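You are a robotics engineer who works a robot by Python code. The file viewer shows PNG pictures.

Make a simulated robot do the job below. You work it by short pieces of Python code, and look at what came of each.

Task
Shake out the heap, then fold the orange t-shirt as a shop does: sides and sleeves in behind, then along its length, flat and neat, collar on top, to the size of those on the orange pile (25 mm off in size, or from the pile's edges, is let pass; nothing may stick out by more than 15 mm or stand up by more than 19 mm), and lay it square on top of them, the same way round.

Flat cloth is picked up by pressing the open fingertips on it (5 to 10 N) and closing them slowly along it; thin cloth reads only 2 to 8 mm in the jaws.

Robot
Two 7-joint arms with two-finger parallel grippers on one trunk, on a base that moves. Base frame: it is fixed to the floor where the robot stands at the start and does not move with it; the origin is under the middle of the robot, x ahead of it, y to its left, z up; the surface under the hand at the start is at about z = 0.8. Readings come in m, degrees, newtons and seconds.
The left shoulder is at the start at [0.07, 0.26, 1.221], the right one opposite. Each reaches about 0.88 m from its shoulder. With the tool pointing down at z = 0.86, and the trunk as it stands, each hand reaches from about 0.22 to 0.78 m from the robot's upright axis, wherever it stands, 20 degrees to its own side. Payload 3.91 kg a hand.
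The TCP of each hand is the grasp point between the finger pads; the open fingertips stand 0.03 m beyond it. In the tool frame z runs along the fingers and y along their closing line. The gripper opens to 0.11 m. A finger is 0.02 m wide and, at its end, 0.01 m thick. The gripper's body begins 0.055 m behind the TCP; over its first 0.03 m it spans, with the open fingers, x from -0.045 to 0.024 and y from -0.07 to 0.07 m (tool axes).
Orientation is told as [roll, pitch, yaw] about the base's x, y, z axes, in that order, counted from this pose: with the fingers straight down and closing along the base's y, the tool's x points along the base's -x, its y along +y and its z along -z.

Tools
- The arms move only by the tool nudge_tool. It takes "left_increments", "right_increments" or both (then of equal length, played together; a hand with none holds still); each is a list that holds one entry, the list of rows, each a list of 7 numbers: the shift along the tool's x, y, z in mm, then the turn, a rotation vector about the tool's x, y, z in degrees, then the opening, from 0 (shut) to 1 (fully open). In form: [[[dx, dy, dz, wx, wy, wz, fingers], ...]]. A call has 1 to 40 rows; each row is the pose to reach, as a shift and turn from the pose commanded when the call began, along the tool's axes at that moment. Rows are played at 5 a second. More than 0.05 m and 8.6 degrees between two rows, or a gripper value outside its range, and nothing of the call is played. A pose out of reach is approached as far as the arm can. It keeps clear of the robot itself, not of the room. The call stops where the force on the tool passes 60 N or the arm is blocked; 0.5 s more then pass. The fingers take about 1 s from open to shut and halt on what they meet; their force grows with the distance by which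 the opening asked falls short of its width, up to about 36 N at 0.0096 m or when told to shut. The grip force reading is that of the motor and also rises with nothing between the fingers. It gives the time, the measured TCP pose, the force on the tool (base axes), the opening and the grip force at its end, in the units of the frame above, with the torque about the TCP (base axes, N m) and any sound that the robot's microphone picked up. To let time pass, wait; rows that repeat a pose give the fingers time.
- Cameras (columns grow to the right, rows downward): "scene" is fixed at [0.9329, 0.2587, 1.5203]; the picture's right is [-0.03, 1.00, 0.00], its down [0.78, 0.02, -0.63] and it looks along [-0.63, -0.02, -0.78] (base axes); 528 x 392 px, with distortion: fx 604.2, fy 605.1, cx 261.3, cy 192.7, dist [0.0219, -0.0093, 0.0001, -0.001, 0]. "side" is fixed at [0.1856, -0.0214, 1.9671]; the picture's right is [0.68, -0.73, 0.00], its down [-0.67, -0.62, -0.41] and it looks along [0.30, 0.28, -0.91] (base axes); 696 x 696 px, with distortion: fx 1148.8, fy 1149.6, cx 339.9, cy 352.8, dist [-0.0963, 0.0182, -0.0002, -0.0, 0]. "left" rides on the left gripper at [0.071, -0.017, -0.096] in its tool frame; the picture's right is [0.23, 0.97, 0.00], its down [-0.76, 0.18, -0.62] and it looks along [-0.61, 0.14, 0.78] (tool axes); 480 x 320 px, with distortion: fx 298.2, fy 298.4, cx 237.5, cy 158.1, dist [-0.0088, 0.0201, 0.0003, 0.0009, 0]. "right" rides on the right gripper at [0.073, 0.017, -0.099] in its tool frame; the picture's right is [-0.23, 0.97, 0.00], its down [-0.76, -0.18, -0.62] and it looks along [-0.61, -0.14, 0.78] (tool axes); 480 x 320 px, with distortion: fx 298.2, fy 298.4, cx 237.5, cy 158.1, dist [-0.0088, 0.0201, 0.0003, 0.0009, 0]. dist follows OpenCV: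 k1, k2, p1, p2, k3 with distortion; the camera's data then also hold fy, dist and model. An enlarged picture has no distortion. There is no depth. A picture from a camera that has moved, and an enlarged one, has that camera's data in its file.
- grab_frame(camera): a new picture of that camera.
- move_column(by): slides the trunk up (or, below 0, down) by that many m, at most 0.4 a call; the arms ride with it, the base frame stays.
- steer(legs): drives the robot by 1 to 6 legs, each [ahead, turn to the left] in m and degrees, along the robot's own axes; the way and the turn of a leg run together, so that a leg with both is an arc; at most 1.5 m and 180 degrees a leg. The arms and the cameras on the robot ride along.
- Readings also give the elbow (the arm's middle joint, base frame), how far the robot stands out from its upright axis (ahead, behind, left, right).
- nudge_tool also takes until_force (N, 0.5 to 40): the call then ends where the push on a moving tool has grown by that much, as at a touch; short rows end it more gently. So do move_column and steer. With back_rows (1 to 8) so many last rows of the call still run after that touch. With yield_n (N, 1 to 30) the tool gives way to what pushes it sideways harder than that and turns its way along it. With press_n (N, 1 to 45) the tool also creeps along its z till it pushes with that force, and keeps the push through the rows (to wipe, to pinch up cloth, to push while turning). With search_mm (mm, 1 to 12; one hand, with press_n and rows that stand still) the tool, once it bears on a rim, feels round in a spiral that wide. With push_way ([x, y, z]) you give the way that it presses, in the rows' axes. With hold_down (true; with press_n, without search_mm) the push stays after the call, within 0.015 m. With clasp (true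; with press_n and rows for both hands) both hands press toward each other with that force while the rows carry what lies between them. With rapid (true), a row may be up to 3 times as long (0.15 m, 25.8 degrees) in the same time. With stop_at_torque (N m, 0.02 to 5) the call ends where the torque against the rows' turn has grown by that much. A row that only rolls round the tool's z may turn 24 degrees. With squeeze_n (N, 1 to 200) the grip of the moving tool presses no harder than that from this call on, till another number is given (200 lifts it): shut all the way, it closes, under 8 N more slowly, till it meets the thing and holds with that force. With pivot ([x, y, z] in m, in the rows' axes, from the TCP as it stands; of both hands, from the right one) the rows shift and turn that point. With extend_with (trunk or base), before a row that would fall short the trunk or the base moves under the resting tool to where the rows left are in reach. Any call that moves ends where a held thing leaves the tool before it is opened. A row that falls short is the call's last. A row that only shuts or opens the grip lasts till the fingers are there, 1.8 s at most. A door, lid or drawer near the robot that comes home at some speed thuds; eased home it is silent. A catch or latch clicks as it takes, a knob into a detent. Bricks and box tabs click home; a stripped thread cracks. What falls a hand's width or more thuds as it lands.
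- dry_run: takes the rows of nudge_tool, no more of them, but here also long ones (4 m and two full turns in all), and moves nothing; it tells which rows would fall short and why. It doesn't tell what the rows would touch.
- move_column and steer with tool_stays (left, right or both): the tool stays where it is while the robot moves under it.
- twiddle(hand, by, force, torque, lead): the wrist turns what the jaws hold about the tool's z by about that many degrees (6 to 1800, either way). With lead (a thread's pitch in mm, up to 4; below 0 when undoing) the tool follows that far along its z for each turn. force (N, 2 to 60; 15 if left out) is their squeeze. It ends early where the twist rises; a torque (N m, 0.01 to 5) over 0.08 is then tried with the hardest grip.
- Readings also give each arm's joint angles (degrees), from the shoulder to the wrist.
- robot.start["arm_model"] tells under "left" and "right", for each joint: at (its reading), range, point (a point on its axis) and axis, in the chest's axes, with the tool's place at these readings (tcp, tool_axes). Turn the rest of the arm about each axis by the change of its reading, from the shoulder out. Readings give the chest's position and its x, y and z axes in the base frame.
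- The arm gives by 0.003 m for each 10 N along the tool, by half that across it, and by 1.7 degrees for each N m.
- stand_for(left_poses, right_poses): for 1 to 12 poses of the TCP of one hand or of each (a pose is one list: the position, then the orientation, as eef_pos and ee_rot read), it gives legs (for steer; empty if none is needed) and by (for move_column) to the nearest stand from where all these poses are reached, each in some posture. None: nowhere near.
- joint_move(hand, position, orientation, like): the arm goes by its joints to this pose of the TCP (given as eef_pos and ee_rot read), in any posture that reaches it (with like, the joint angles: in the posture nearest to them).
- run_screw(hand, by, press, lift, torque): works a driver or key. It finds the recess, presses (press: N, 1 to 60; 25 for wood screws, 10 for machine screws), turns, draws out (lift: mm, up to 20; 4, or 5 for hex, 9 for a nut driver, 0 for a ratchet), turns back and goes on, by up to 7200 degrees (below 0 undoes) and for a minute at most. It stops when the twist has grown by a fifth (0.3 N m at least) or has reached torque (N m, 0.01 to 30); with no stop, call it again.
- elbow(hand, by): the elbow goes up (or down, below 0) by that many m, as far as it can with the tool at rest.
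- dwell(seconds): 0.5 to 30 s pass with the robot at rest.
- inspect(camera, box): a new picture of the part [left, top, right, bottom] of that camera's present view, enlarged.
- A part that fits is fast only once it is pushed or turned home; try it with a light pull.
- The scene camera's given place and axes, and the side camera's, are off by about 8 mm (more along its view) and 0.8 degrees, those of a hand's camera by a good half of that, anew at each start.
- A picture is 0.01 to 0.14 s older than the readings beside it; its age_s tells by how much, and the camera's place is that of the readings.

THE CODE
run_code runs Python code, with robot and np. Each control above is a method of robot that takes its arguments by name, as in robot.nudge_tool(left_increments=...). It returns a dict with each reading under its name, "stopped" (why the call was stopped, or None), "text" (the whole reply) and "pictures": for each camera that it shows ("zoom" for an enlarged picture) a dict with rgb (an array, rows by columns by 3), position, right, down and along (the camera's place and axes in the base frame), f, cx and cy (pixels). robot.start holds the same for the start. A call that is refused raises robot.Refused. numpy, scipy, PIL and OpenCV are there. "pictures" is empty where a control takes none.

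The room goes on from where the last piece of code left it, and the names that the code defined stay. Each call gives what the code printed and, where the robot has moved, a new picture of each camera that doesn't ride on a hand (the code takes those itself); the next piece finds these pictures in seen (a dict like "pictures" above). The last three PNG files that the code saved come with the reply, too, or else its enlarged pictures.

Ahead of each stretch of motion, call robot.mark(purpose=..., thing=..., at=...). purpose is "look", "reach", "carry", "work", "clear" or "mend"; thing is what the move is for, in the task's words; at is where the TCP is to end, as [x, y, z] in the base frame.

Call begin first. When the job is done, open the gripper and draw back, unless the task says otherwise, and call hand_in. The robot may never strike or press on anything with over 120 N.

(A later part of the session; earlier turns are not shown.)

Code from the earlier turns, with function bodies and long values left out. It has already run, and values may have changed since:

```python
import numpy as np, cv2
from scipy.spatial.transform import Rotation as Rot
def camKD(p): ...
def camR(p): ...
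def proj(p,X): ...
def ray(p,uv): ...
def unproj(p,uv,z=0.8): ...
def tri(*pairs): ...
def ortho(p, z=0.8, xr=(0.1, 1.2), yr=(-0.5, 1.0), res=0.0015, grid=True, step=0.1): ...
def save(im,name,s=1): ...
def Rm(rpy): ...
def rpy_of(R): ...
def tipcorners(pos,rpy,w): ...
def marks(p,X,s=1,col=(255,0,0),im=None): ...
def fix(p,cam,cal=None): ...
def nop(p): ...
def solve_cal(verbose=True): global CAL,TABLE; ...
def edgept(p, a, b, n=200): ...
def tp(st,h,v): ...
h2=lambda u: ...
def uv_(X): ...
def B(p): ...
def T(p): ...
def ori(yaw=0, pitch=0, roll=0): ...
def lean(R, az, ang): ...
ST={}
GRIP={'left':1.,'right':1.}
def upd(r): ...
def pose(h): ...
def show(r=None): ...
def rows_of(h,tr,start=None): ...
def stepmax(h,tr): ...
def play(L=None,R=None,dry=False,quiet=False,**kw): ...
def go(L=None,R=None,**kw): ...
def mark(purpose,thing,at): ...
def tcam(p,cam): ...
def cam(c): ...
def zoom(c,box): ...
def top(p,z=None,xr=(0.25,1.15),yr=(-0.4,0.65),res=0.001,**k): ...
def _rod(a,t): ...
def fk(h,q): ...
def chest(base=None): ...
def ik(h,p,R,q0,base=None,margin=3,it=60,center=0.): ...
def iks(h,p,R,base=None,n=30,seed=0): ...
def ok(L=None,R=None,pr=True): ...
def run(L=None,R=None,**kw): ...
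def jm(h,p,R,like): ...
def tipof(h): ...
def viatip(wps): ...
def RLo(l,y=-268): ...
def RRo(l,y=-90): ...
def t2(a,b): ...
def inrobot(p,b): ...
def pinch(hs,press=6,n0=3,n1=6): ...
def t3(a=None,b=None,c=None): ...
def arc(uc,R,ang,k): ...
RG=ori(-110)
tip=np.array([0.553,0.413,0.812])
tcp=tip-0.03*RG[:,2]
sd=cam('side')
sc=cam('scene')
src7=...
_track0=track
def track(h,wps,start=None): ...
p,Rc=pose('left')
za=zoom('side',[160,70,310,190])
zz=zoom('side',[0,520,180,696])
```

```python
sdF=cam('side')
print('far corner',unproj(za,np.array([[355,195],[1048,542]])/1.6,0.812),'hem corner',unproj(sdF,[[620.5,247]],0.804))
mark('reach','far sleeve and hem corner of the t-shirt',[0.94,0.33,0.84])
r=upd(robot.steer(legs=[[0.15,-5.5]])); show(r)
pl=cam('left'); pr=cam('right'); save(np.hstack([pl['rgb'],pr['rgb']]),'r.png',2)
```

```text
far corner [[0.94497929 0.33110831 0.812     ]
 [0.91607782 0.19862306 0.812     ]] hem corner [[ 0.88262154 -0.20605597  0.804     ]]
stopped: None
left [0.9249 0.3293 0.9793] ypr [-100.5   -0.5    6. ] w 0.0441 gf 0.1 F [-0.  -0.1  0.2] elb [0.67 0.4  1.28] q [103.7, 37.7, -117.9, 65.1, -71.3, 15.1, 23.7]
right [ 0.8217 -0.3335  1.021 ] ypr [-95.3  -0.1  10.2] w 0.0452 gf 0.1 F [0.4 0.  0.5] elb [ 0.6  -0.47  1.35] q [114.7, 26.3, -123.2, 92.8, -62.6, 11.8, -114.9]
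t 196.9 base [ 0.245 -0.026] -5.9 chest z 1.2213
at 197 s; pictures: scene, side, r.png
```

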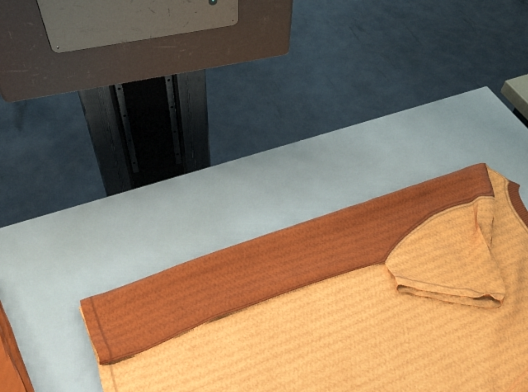

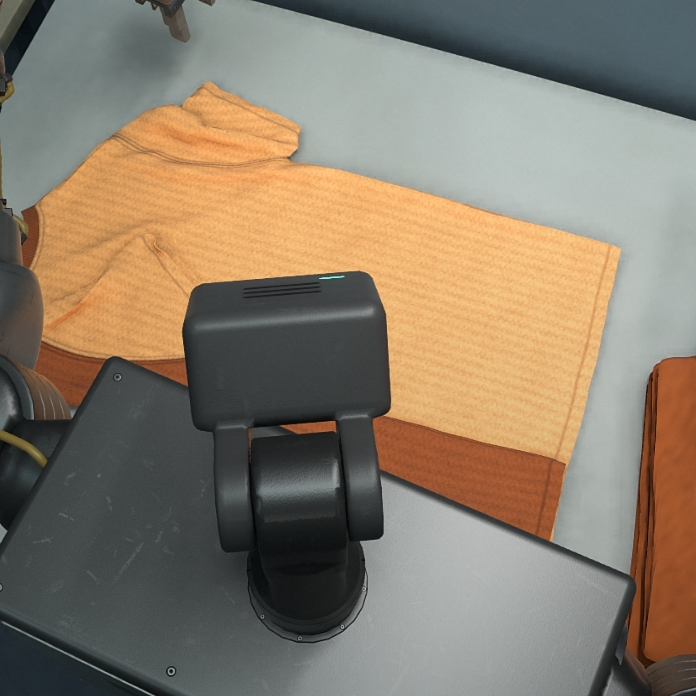

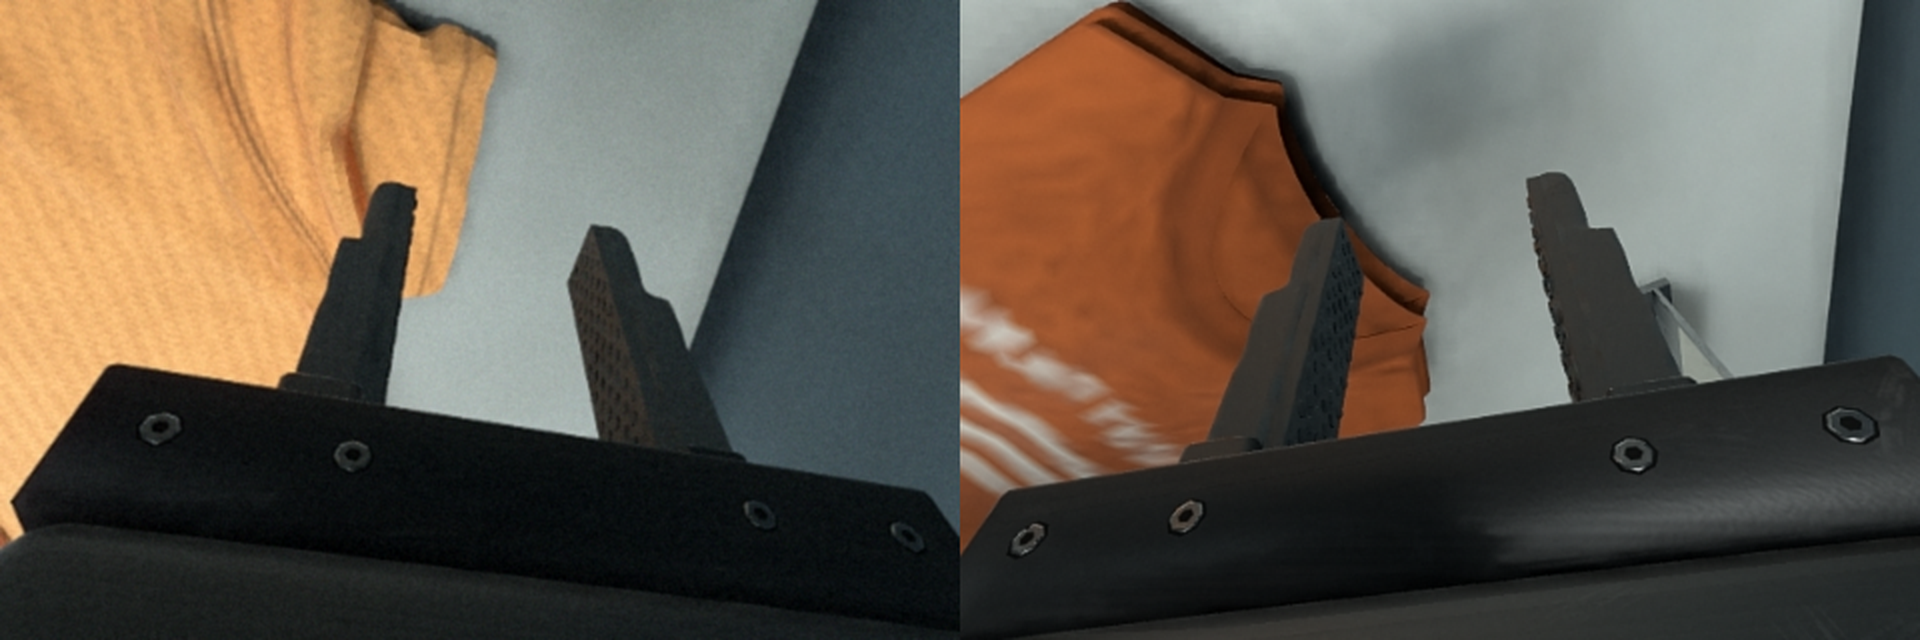

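```python
PILE3=pr
RGL=ori(-82); RGR=ori(-90)
tipL=np.array([0.934,0.322,0.806]); tipR=np.array([0.874,-0.191,0.806])
mark('reach','far sleeve and hem corner of the t-shirt',tipL+[0,0,0.03])
run(track('left',[(8,tipL+[0,0,0.07],RGL,0.38)]),track('right',[(8,tipR+[0,0,0.07],RGR,0.38)]))
pl=cam('left'); pr=cam('right')
f=lambda p,t,R: marks(p,np.array([t+R@[x,y,0] for x in(-.009,.009) for y in(-.021,.021)]),s=2)
save(np.hstack([f(pl,tipL,RGL),f(pr,tipR,RGR)]),'r.png')
zl=zoom('left',[170,10,330,130]); save(zl['rgb'],'z1.png',2.5)
```

```text
stopped: None
left [0.9347 0.3222 0.8756] ypr [-82.2  -0.1   0. ] w 0.041 gf 0.1 F [-0.  -0.3  0.1] elb [0.7  0.34 1.2 ] q [89.7, 27.9, -118.1, 43.5, -69.5, 19.8, 32.9]
right [ 0.8748 -0.1911  0.8758] ypr [-89.8   0.1  -0.1] w 0.0421 gf 0.0 F [ 0.7 -0.2  0. ] elb [ 0.67 -0.29  1.23] q [94.2, -3.0, -129.4, 52.7, -59.1, 26.4, -124.4]
t 199.6 base [ 0.245 -0.026] -5.9 chest z 1.2213
at 200 s; pictures: scene, side, r.png, z1.png
```

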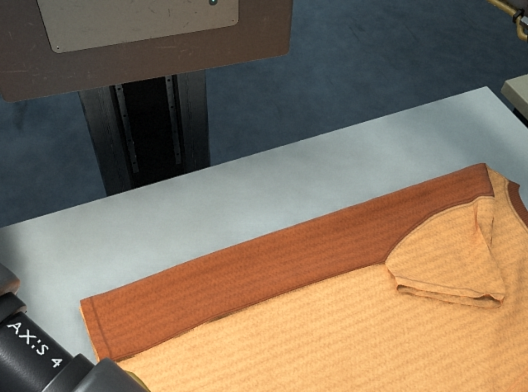

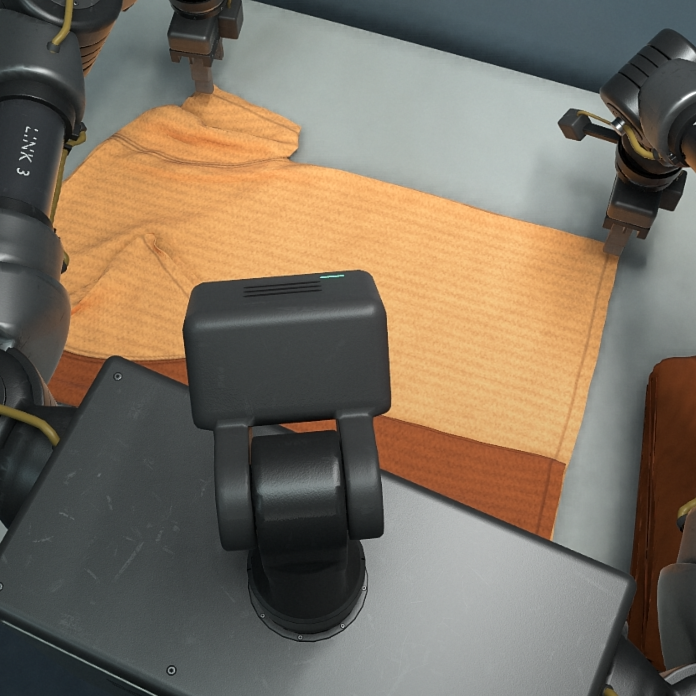

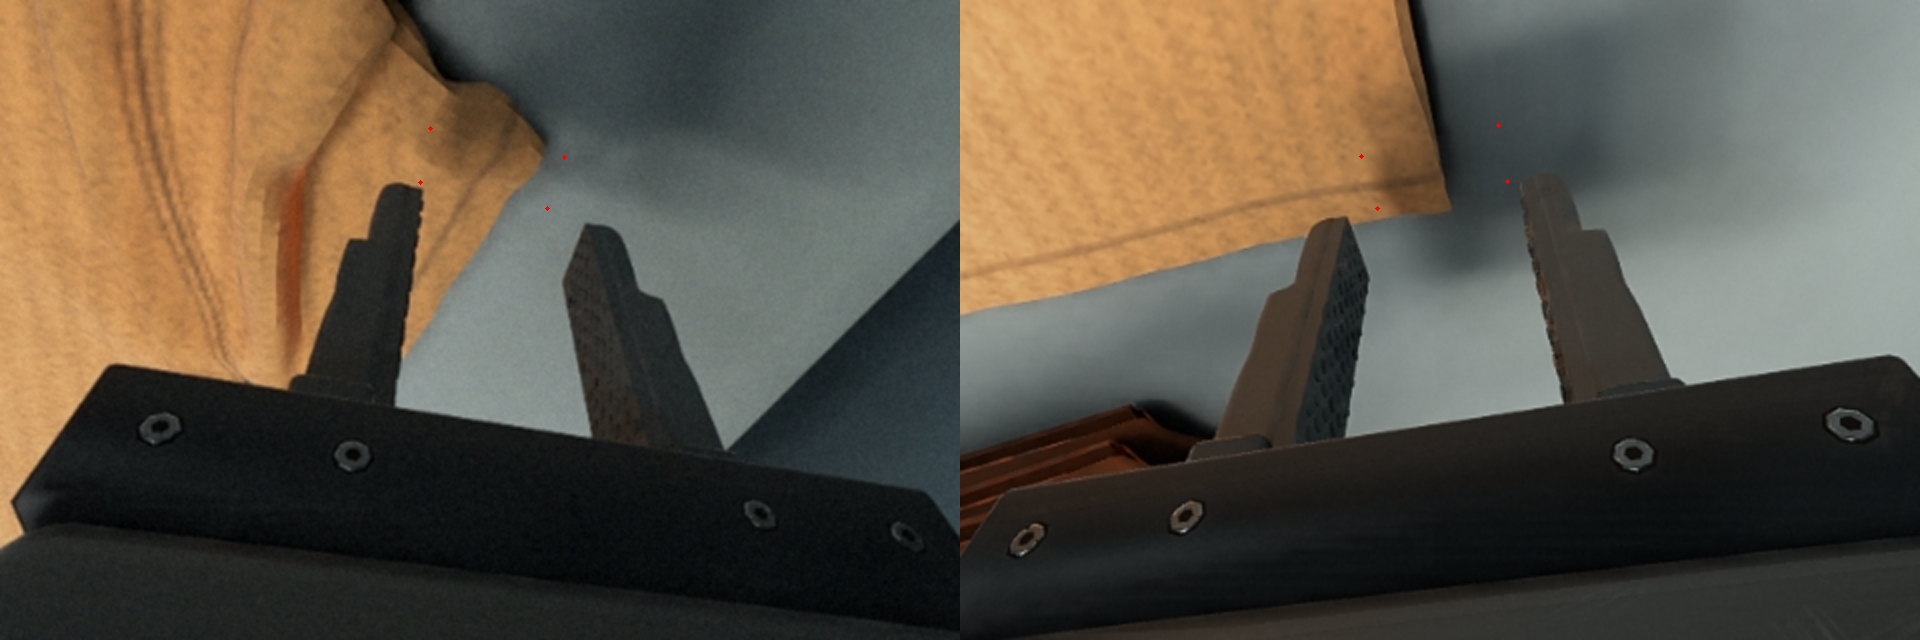

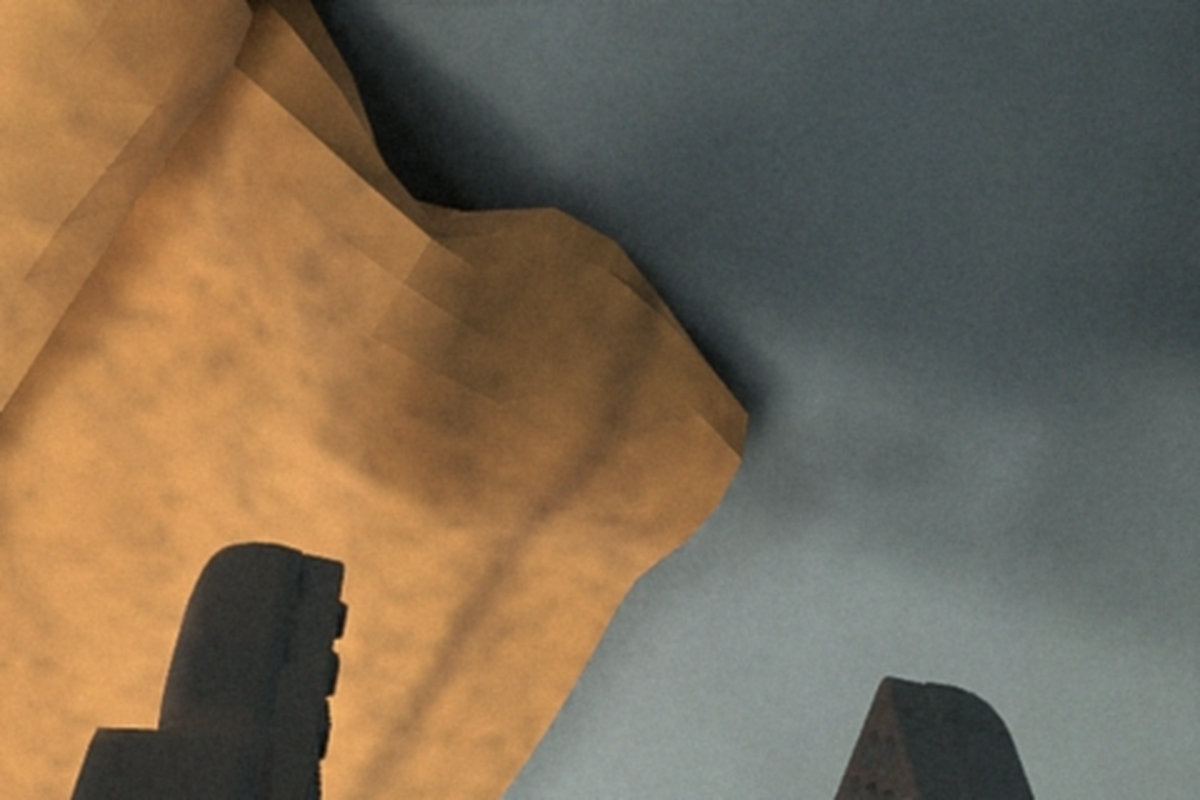

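```python
RGL=ori(-102)
tipL=np.array([0.9365,0.3225,0.8065]); tipR=np.array([0.8745,-0.189,0.806])
run(track('left',[(4,tipL+[0,0,0.03],RGL,0.38)]),track('right',[(4,tipR+[0,0,0.03],RGR,0.38)]),quiet=True)
r=pinch(['left','right'],press=5.5); print(tipof('left'),tipof('right'))
pl=cam('left'); pr=cam('right'); save(np.hstack([pl['rgb'],pr['rgb']]),'r.png',2)
```

```text
stopped: None
left [0.9359 0.3215 0.8324] ypr [-101.7   -0.1    0. ] w 0.0032 gf 6.2 F [-0.2  0.4  5.6] elb [0.71 0.32 1.18] q [85.8, 24.8, -124.6, 38.8, -62.3, 24.8, 15.4]
right [ 0.874  -0.1887  0.8319] ypr [-90.3  -0.1   0.2] w 0.0029 gf 8.0 F [ 1.  -0.3  5.8] elb [ 0.67 -0.28  1.19] q [88.0, -4.5, -128.4, 46.0, -59.0, 23.8, -127.5]
t 213.8 base [ 0.245 -0.026] -5.9 chest z 1.2204
[0.93587537 0.32153462 0.80240005] [ 0.87406978 -0.18867562  0.80190023]
at 214 s; pictures: scene, side, r.png
```

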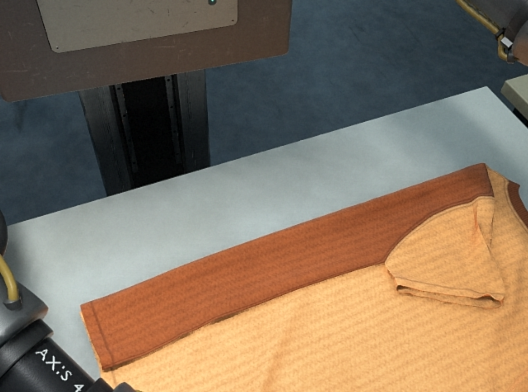

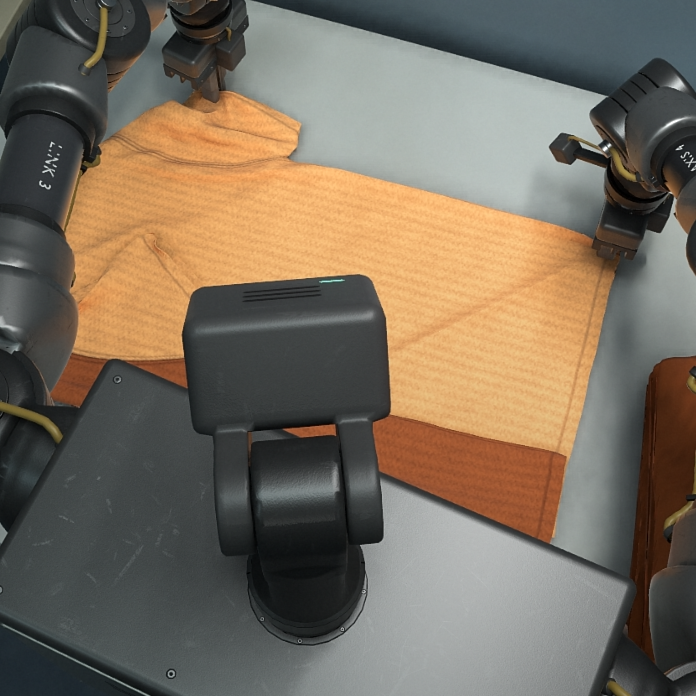

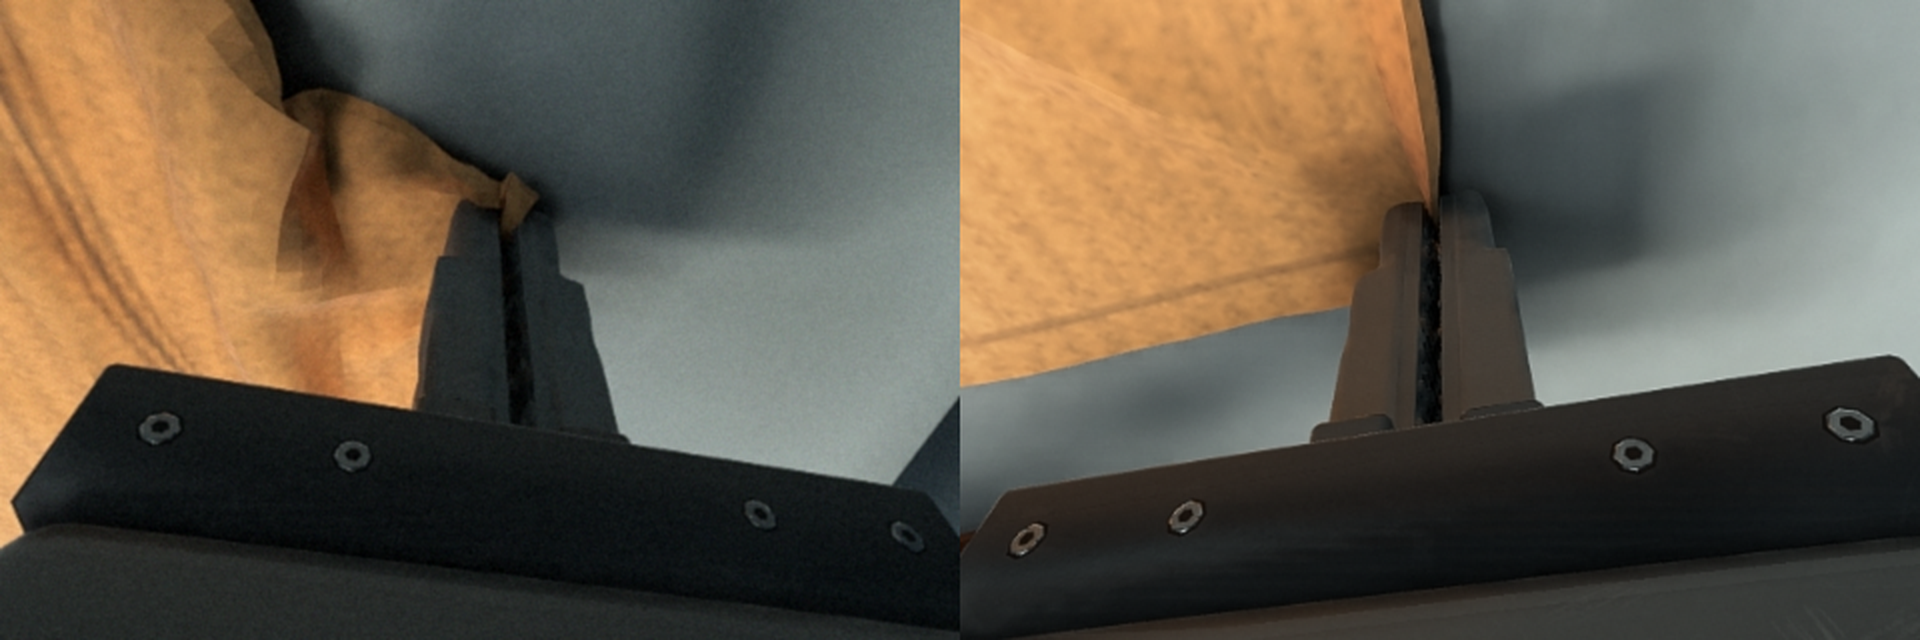

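```python
show()
sd=cam('side'); sc=cam('scene')
save(top(sd),'o.png'); save(top(sc,xr=(0.4,0.8),yr=(-0.3,0.55),z=0.808),'o2.png')
def darkedge(p,vs,u0,u1,z=0.808):
    out=[]
    from scipy.ndimage import map_coordinates
    for v in vs:
        us=np.arange(u0,u1,0.0005); q=proj(p,np.c_[us,np.full_like(us,v),np.full_like(us,z)])
        c=np.stack([map_coordinates(p['rgb'][...,k].astype(float),[q[:,1],q[:,0]],order=1) for k in range(3)],1)
        m=(c[:,0]-c[:,2])>35
        out.append((round(v,3),round(us[m][0],4) if m.any() else None,round(us[m][-1],4) if m.any() else None))
    return out
print([(float(a),float(b)) for a,b,c in darkedge(sc,[-0.195,-0.15,-0.1,0,0.1,0.2,0.3,0.4,0.43],0.45,0.55)])
print([(float(a),float(c)) for a,b,c in darkedge(sd,[-0.15,-0.1,0,0.1,0.15],0.85,0.93,0.804)])
```

```text
left [0.9359 0.3215 0.8324] ypr [-101.7   -0.1    0. ] w 0.0032 gf 6.2 F [-0.2  0.4  5.6] elb [0.71 0.32 1.18] q [85.8, 24.8, -124.6, 38.8, -62.3, 24.8, 15.4]
right [ 0.874  -0.1887  0.8319] ypr [-90.3  -0.1   0.2] w 0.0029 gf 8.0 F [ 1.  -0.3  5.8] elb [ 0.67 -0.28  1.19] q [88.0, -4.5, -128.4, 46.0, -59.0, 23.8, -127.5]
t 213.8 base [ 0.245 -0.026] -5.9 chest z 1.2204
[(-0.195, 0.508), (-0.15, 0.5065), (-0.1, 0.5025), (0.0, 0.497), (0.1, 0.496), (0.2, 0.4945), (0.3, 0.4945), (0.4, 0.4945), (0.43, 0.4945)]
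[(-0.15, 0.887), (-0.1, 0.8875), (0.0, 0.885), (0.1, 0.8815), (0.15, 0.879)]
at 214 s; pictures: o.png, o2.png
```

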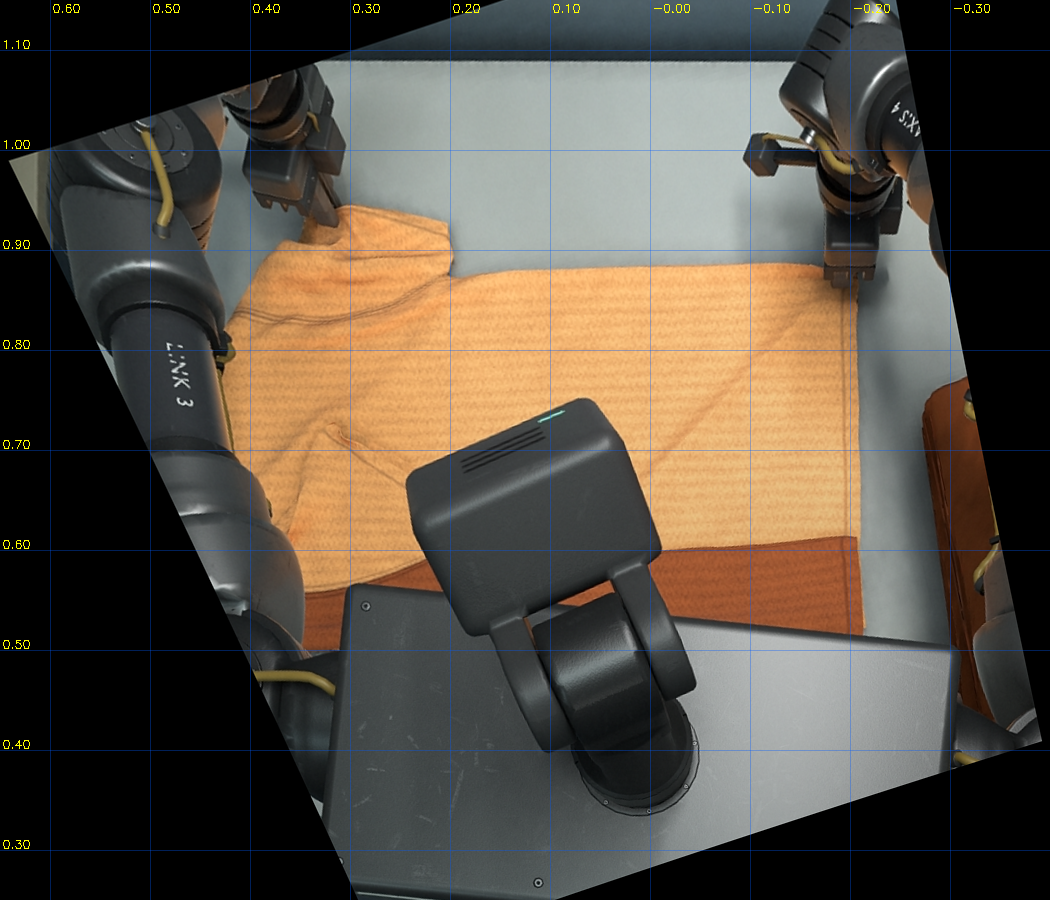

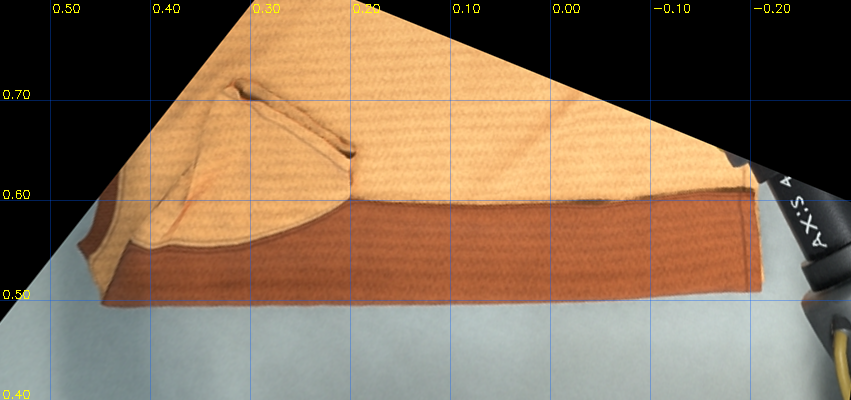

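```python
def arcf(uc,R,ang,k):
    a=np.radians(ang); return uc+R*k*np.cos(a), 0.806+R*k*np.sin(a)
L=track('left',viatip([(2,[0.942,0.323,0.822],lean(ori(-102),0,4),0),(4,[0.965,0.325,0.845],lean(ori(-80),0,16),0)]))
R=track('right',viatip([(2,[0.870,-0.189,0.815],ori(-90),0),(4,[0.864,-0.190,0.826],ori(-90),0)]))
mark('work','fold the far side and sleeve in',[0.96,0.325,0.87])
run(L,R)
sd=cam('side'); save(top(sd),'o.png'); pl=cam('left'); save(pl['rgb'],'l.png',2)
```

```text
stopped: None
left [0.9589 0.3258 0.8664] ypr [-80.5   3.1  15.7] w 0.0029 gf 5.5 F [-0.6 -0.4  0.4] elb [0.68 0.4  1.2 ] q [87.4, 38.5, -109.3, 61.2, -56.6, 0.2, 41.2]
right [ 0.8642 -0.1899  0.8486] ypr [-89.8  -0.    0.1] w 0.0027 gf 7.2 F [ 0.8 -0.   0. ] elb [ 0.67 -0.3   1.21] q [90.8, -1.5, -125.6, 53.9, -60.3, 20.7, -125.3]
t 215.4 base [ 0.245 -0.026] -5.9 chest z 1.2204
at 216 s; pictures: scene, side, o.png, l.png
```

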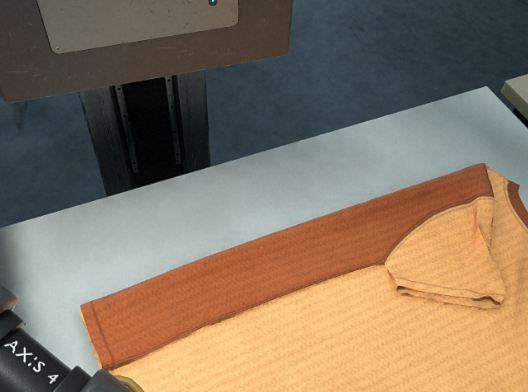

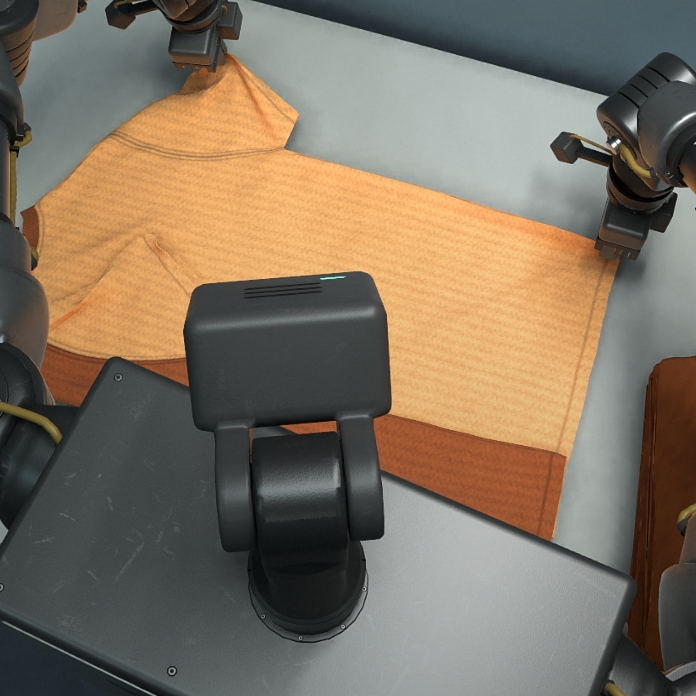

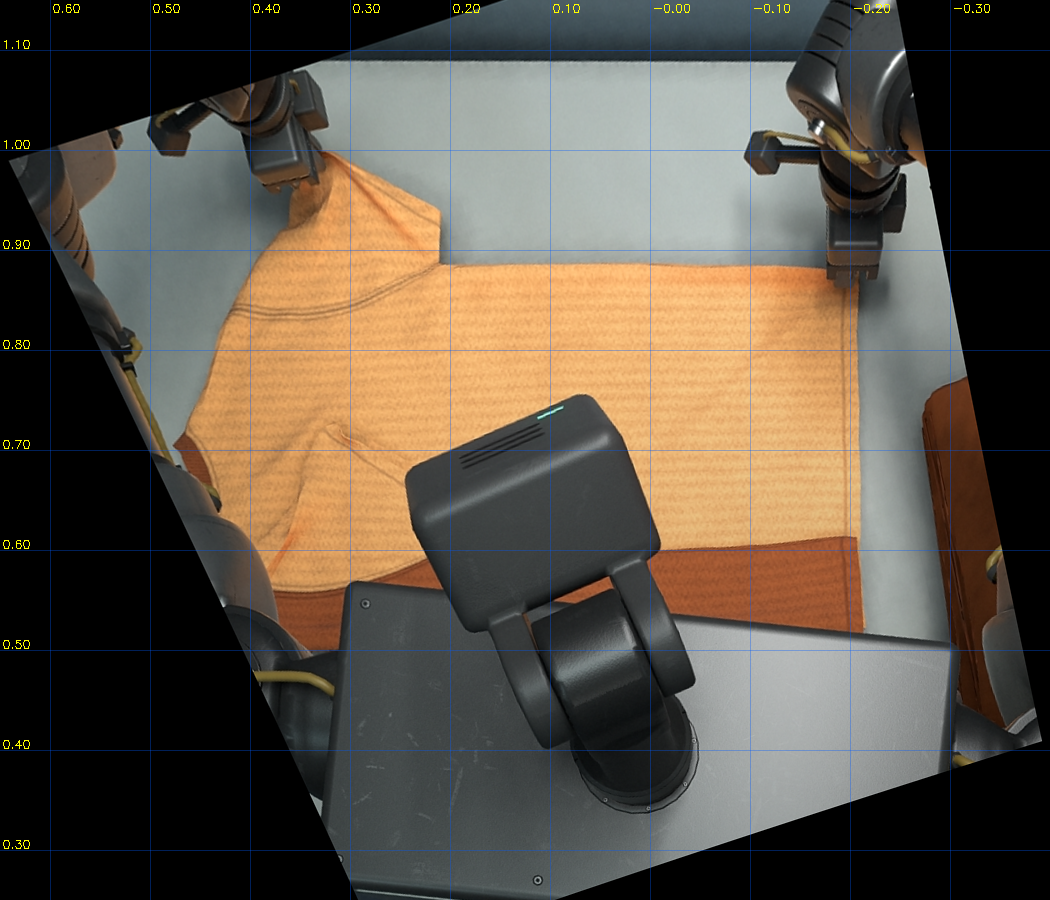

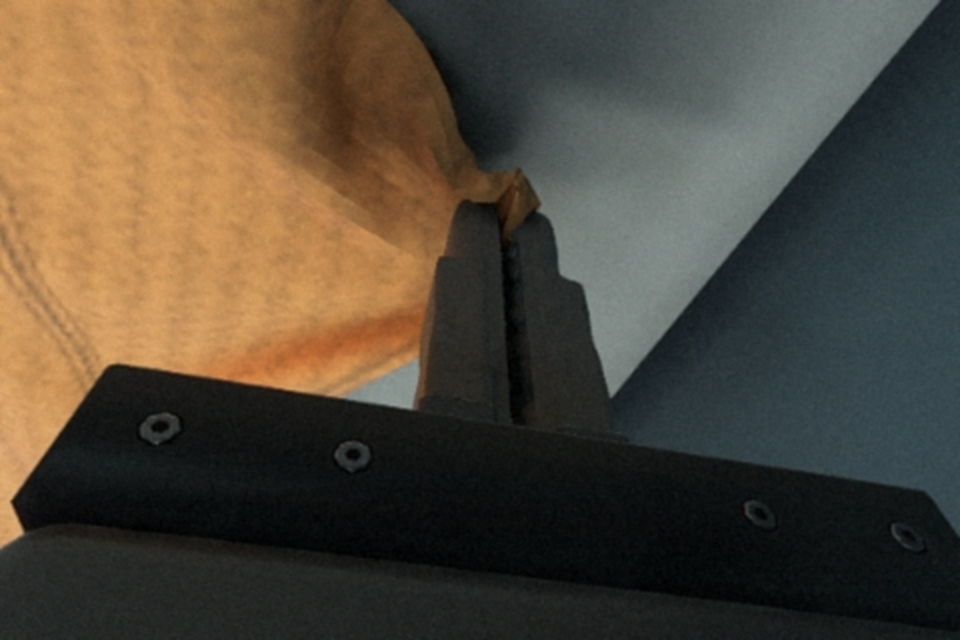

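```python
Lw=[];Rw=[]
for n,ang,k,ln,yaw,angR in[(5,48,0.99,14,-88,48),(4,78,0.96,8,-88,78),(4,104,0.90,2,-82,104),(4,130,0.86,-4,-72,132)]:
    u,z=arcf(0.770,0.197,ang,k); Lw.append((n,[u,0.322,z],lean(ori(yaw),0,ln),0))
    u,z=arcf(0.782,0.080,angR,max(k,.93)); Rw.append((n,[u,-0.191,z],RRo(0),0))
mark('work','fold the far side and sleeve in',[0.585,0.32,0.85])
run(track('left',viatip(Lw)),track('right',viatip(Rw)))
r=upd(robot.steer(legs=[[-0.095,-6]],tool_stays='both')); show(r)
sd=cam('side'); save(top(sd),'o.png')
```

```text
stopped: None
left [0.6624 0.3211 0.9608] ypr [-71.8  -1.4  -3.8] w 0.0029 gf 5.7 F [ 0.1 -0.3 -0.5] elb [0.57 0.52 1.3 ] q [115.5, 60.3, -125.0, 128.8, -74.1, 5.7, 88.9]
right [ 0.7326 -0.1919  0.8865] ypr [-89.8  -0.2  -0.3] w 0.0027 gf 7.6 F [ 1.   0.1 -0.1] elb [ 0.65 -0.39  1.25] q [96.4, 13.1, -115.7, 98.7, -65.0, 2.9, -101.2]
t 219.5 base [ 0.245 -0.026] -5.9 chest z 1.2217
stopped: None
left [0.6647 0.3214 0.9606] ypr [-72.   -1.3  -3.9] w 0.0029 gf 5.5 F [-0.1 -0.4 -0.4] elb [0.53 0.49 1.29] q [114.1, 60.0, -124.7, 112.9, -75.1, 9.2, 79.5]
right [ 0.7352 -0.1915  0.8867] ypr [-90.1   0.1  -0.1] w 0.0027 gf 7.9 F [ 0.9 -0.1 -0.1] elb [ 0.55 -0.32  1.24] q [94.9, -3.0, -121.3, 62.0, -63.8, 18.7, -123.5]
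t 222.5 base [ 0.154 -0.014] -11.7 chest z 1.2217
at 223 s; pictures: scene, side, o.png
```

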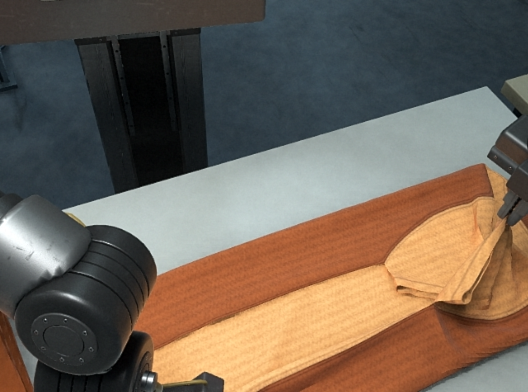

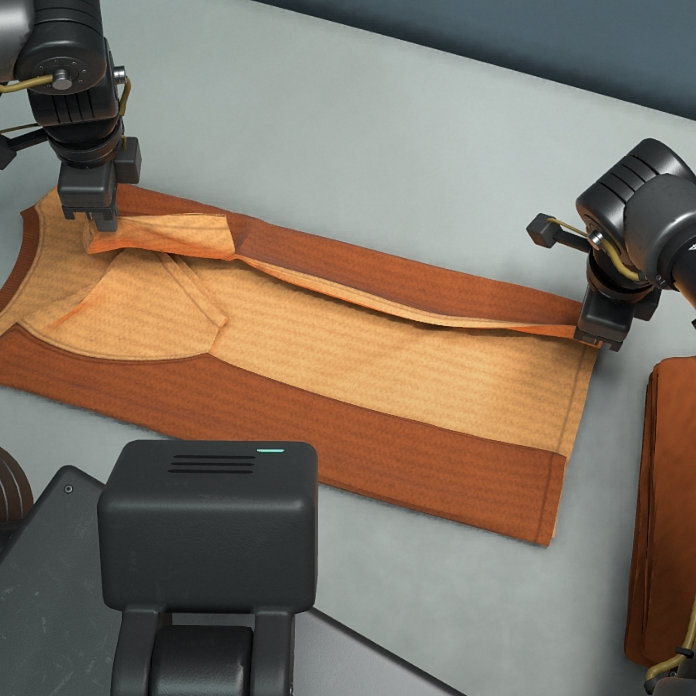

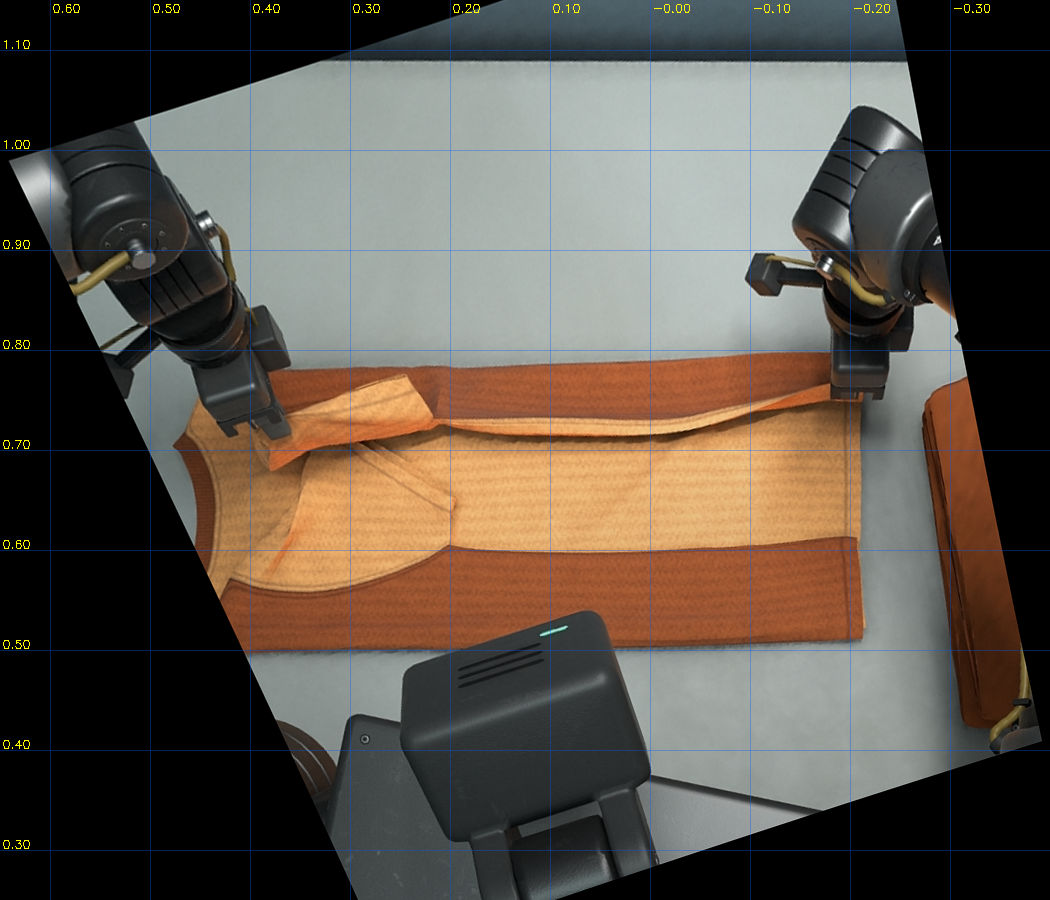

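```python
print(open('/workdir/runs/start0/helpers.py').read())
import inspect as _i
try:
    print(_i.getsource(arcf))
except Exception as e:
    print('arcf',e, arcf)
print(pose('left'),pose('right'),tipof('left'),tipof('right'),GRIP)
ps=cam('side'); pc=cam('scene')
save(ps['rgb'],'side.png',1); save(pc['rgb'],'scene.png',2)
```

```text
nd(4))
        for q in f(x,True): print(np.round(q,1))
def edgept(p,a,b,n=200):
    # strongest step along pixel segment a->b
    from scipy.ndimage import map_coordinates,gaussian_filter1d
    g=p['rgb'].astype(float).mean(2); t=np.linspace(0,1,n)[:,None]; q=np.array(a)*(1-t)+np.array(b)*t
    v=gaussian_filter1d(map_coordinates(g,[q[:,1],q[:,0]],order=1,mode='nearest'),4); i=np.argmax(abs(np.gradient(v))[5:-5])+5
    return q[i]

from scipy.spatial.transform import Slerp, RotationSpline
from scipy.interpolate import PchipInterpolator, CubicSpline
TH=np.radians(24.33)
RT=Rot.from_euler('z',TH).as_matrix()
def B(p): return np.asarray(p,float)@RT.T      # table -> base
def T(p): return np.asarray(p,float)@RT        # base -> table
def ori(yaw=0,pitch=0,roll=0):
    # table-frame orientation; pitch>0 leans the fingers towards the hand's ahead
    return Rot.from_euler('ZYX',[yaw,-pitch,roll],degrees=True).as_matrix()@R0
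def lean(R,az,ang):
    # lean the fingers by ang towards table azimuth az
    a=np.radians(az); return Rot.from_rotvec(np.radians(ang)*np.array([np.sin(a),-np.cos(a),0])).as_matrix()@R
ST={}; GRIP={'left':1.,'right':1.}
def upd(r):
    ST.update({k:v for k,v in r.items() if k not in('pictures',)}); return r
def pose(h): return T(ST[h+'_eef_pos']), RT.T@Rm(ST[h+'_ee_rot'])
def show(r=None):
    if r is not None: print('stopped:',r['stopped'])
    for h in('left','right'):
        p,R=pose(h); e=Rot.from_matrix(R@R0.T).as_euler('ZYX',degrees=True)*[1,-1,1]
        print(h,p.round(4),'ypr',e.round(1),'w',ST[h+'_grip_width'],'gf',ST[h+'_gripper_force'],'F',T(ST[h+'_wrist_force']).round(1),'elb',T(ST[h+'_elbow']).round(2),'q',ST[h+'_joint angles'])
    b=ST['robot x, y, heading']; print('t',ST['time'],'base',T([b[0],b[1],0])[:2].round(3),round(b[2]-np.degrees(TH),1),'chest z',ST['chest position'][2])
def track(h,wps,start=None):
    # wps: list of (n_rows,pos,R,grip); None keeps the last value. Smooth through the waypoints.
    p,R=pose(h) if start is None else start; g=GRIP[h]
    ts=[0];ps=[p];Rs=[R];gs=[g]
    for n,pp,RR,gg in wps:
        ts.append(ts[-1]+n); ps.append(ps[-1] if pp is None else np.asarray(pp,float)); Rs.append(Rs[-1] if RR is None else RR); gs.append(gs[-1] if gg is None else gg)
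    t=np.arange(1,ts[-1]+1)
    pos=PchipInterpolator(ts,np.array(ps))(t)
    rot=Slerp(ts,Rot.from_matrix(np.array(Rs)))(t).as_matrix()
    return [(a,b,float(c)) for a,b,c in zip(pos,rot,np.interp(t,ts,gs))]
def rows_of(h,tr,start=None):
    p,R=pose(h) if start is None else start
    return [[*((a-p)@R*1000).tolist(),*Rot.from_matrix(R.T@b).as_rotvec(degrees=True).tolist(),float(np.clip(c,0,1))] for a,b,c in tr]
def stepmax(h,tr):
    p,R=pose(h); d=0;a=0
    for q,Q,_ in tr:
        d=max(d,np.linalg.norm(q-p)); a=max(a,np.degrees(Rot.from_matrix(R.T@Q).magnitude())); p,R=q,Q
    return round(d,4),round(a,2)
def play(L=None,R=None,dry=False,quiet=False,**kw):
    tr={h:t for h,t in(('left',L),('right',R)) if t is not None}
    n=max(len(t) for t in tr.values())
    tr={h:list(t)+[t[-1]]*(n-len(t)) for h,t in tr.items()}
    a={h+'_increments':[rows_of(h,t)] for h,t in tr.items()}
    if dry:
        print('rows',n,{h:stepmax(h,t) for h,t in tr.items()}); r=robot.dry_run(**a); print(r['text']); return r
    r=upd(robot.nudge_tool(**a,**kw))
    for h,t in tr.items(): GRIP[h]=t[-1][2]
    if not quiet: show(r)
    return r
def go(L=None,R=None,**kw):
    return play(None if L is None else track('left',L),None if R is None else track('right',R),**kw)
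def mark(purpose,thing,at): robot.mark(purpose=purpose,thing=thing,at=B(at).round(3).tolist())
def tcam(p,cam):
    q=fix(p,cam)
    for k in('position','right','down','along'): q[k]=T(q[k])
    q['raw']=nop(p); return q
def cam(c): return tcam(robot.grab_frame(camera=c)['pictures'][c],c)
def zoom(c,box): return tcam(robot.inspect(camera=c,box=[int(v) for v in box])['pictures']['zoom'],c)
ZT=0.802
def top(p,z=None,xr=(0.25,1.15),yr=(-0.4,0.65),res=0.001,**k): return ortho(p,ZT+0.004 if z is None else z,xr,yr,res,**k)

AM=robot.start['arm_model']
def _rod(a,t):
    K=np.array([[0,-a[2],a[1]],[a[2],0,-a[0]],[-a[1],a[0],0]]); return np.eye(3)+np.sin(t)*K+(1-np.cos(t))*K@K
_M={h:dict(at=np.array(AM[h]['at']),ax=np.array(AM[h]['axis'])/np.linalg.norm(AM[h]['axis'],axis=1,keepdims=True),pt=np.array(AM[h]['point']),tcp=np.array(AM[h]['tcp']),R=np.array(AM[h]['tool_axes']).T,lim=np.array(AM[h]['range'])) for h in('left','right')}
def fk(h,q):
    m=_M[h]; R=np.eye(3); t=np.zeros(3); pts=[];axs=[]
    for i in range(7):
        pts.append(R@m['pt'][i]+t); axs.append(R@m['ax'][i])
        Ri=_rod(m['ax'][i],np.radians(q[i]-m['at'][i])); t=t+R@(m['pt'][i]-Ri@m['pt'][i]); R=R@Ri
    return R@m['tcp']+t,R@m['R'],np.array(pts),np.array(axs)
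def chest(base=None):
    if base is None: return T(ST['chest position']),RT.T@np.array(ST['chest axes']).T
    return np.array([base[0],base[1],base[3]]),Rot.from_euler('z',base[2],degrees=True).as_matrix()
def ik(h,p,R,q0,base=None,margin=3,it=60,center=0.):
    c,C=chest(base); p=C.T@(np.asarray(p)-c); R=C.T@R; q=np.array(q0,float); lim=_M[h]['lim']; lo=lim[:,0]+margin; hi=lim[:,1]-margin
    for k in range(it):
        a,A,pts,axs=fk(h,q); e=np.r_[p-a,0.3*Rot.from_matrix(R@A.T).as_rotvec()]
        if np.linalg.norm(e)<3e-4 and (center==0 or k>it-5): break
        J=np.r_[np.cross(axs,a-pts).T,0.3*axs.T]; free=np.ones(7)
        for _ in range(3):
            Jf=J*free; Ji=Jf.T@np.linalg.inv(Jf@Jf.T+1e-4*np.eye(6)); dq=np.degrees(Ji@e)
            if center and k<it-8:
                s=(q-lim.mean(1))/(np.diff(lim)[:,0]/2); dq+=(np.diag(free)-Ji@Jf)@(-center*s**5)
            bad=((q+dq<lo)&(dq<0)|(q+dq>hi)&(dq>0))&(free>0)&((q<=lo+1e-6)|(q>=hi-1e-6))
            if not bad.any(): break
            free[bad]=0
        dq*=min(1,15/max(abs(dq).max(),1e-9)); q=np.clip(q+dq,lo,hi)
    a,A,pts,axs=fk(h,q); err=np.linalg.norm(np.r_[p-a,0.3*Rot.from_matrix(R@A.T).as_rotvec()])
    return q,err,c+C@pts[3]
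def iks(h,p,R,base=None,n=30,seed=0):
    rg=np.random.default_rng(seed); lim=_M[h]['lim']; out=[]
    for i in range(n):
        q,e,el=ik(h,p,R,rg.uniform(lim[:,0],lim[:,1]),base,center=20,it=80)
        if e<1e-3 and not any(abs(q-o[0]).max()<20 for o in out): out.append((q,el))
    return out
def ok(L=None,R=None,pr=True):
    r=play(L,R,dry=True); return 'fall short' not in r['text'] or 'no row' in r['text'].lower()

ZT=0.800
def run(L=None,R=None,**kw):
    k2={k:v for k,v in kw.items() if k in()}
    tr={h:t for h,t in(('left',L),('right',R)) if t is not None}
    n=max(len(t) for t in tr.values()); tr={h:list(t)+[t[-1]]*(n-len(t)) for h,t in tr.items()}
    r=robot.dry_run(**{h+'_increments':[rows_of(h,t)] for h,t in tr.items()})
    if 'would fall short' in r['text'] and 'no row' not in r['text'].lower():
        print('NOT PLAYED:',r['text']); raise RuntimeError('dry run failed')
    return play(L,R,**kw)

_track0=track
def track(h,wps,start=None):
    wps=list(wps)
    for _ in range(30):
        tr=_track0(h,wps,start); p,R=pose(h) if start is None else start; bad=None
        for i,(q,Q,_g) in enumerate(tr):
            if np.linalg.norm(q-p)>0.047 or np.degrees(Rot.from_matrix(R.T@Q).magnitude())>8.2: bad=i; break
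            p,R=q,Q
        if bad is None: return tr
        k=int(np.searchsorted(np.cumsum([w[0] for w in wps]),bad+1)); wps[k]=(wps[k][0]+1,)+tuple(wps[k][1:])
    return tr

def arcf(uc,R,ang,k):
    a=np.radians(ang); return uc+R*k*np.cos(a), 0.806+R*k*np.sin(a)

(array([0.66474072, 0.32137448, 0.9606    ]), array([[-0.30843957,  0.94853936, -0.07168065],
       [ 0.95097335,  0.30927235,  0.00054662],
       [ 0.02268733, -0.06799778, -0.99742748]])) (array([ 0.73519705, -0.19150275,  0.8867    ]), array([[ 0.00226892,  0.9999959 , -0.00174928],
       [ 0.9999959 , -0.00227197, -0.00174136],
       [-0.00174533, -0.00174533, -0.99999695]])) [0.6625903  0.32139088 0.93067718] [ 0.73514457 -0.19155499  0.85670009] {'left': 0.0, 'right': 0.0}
at 223 s; pictures: side.png, scene.png
```

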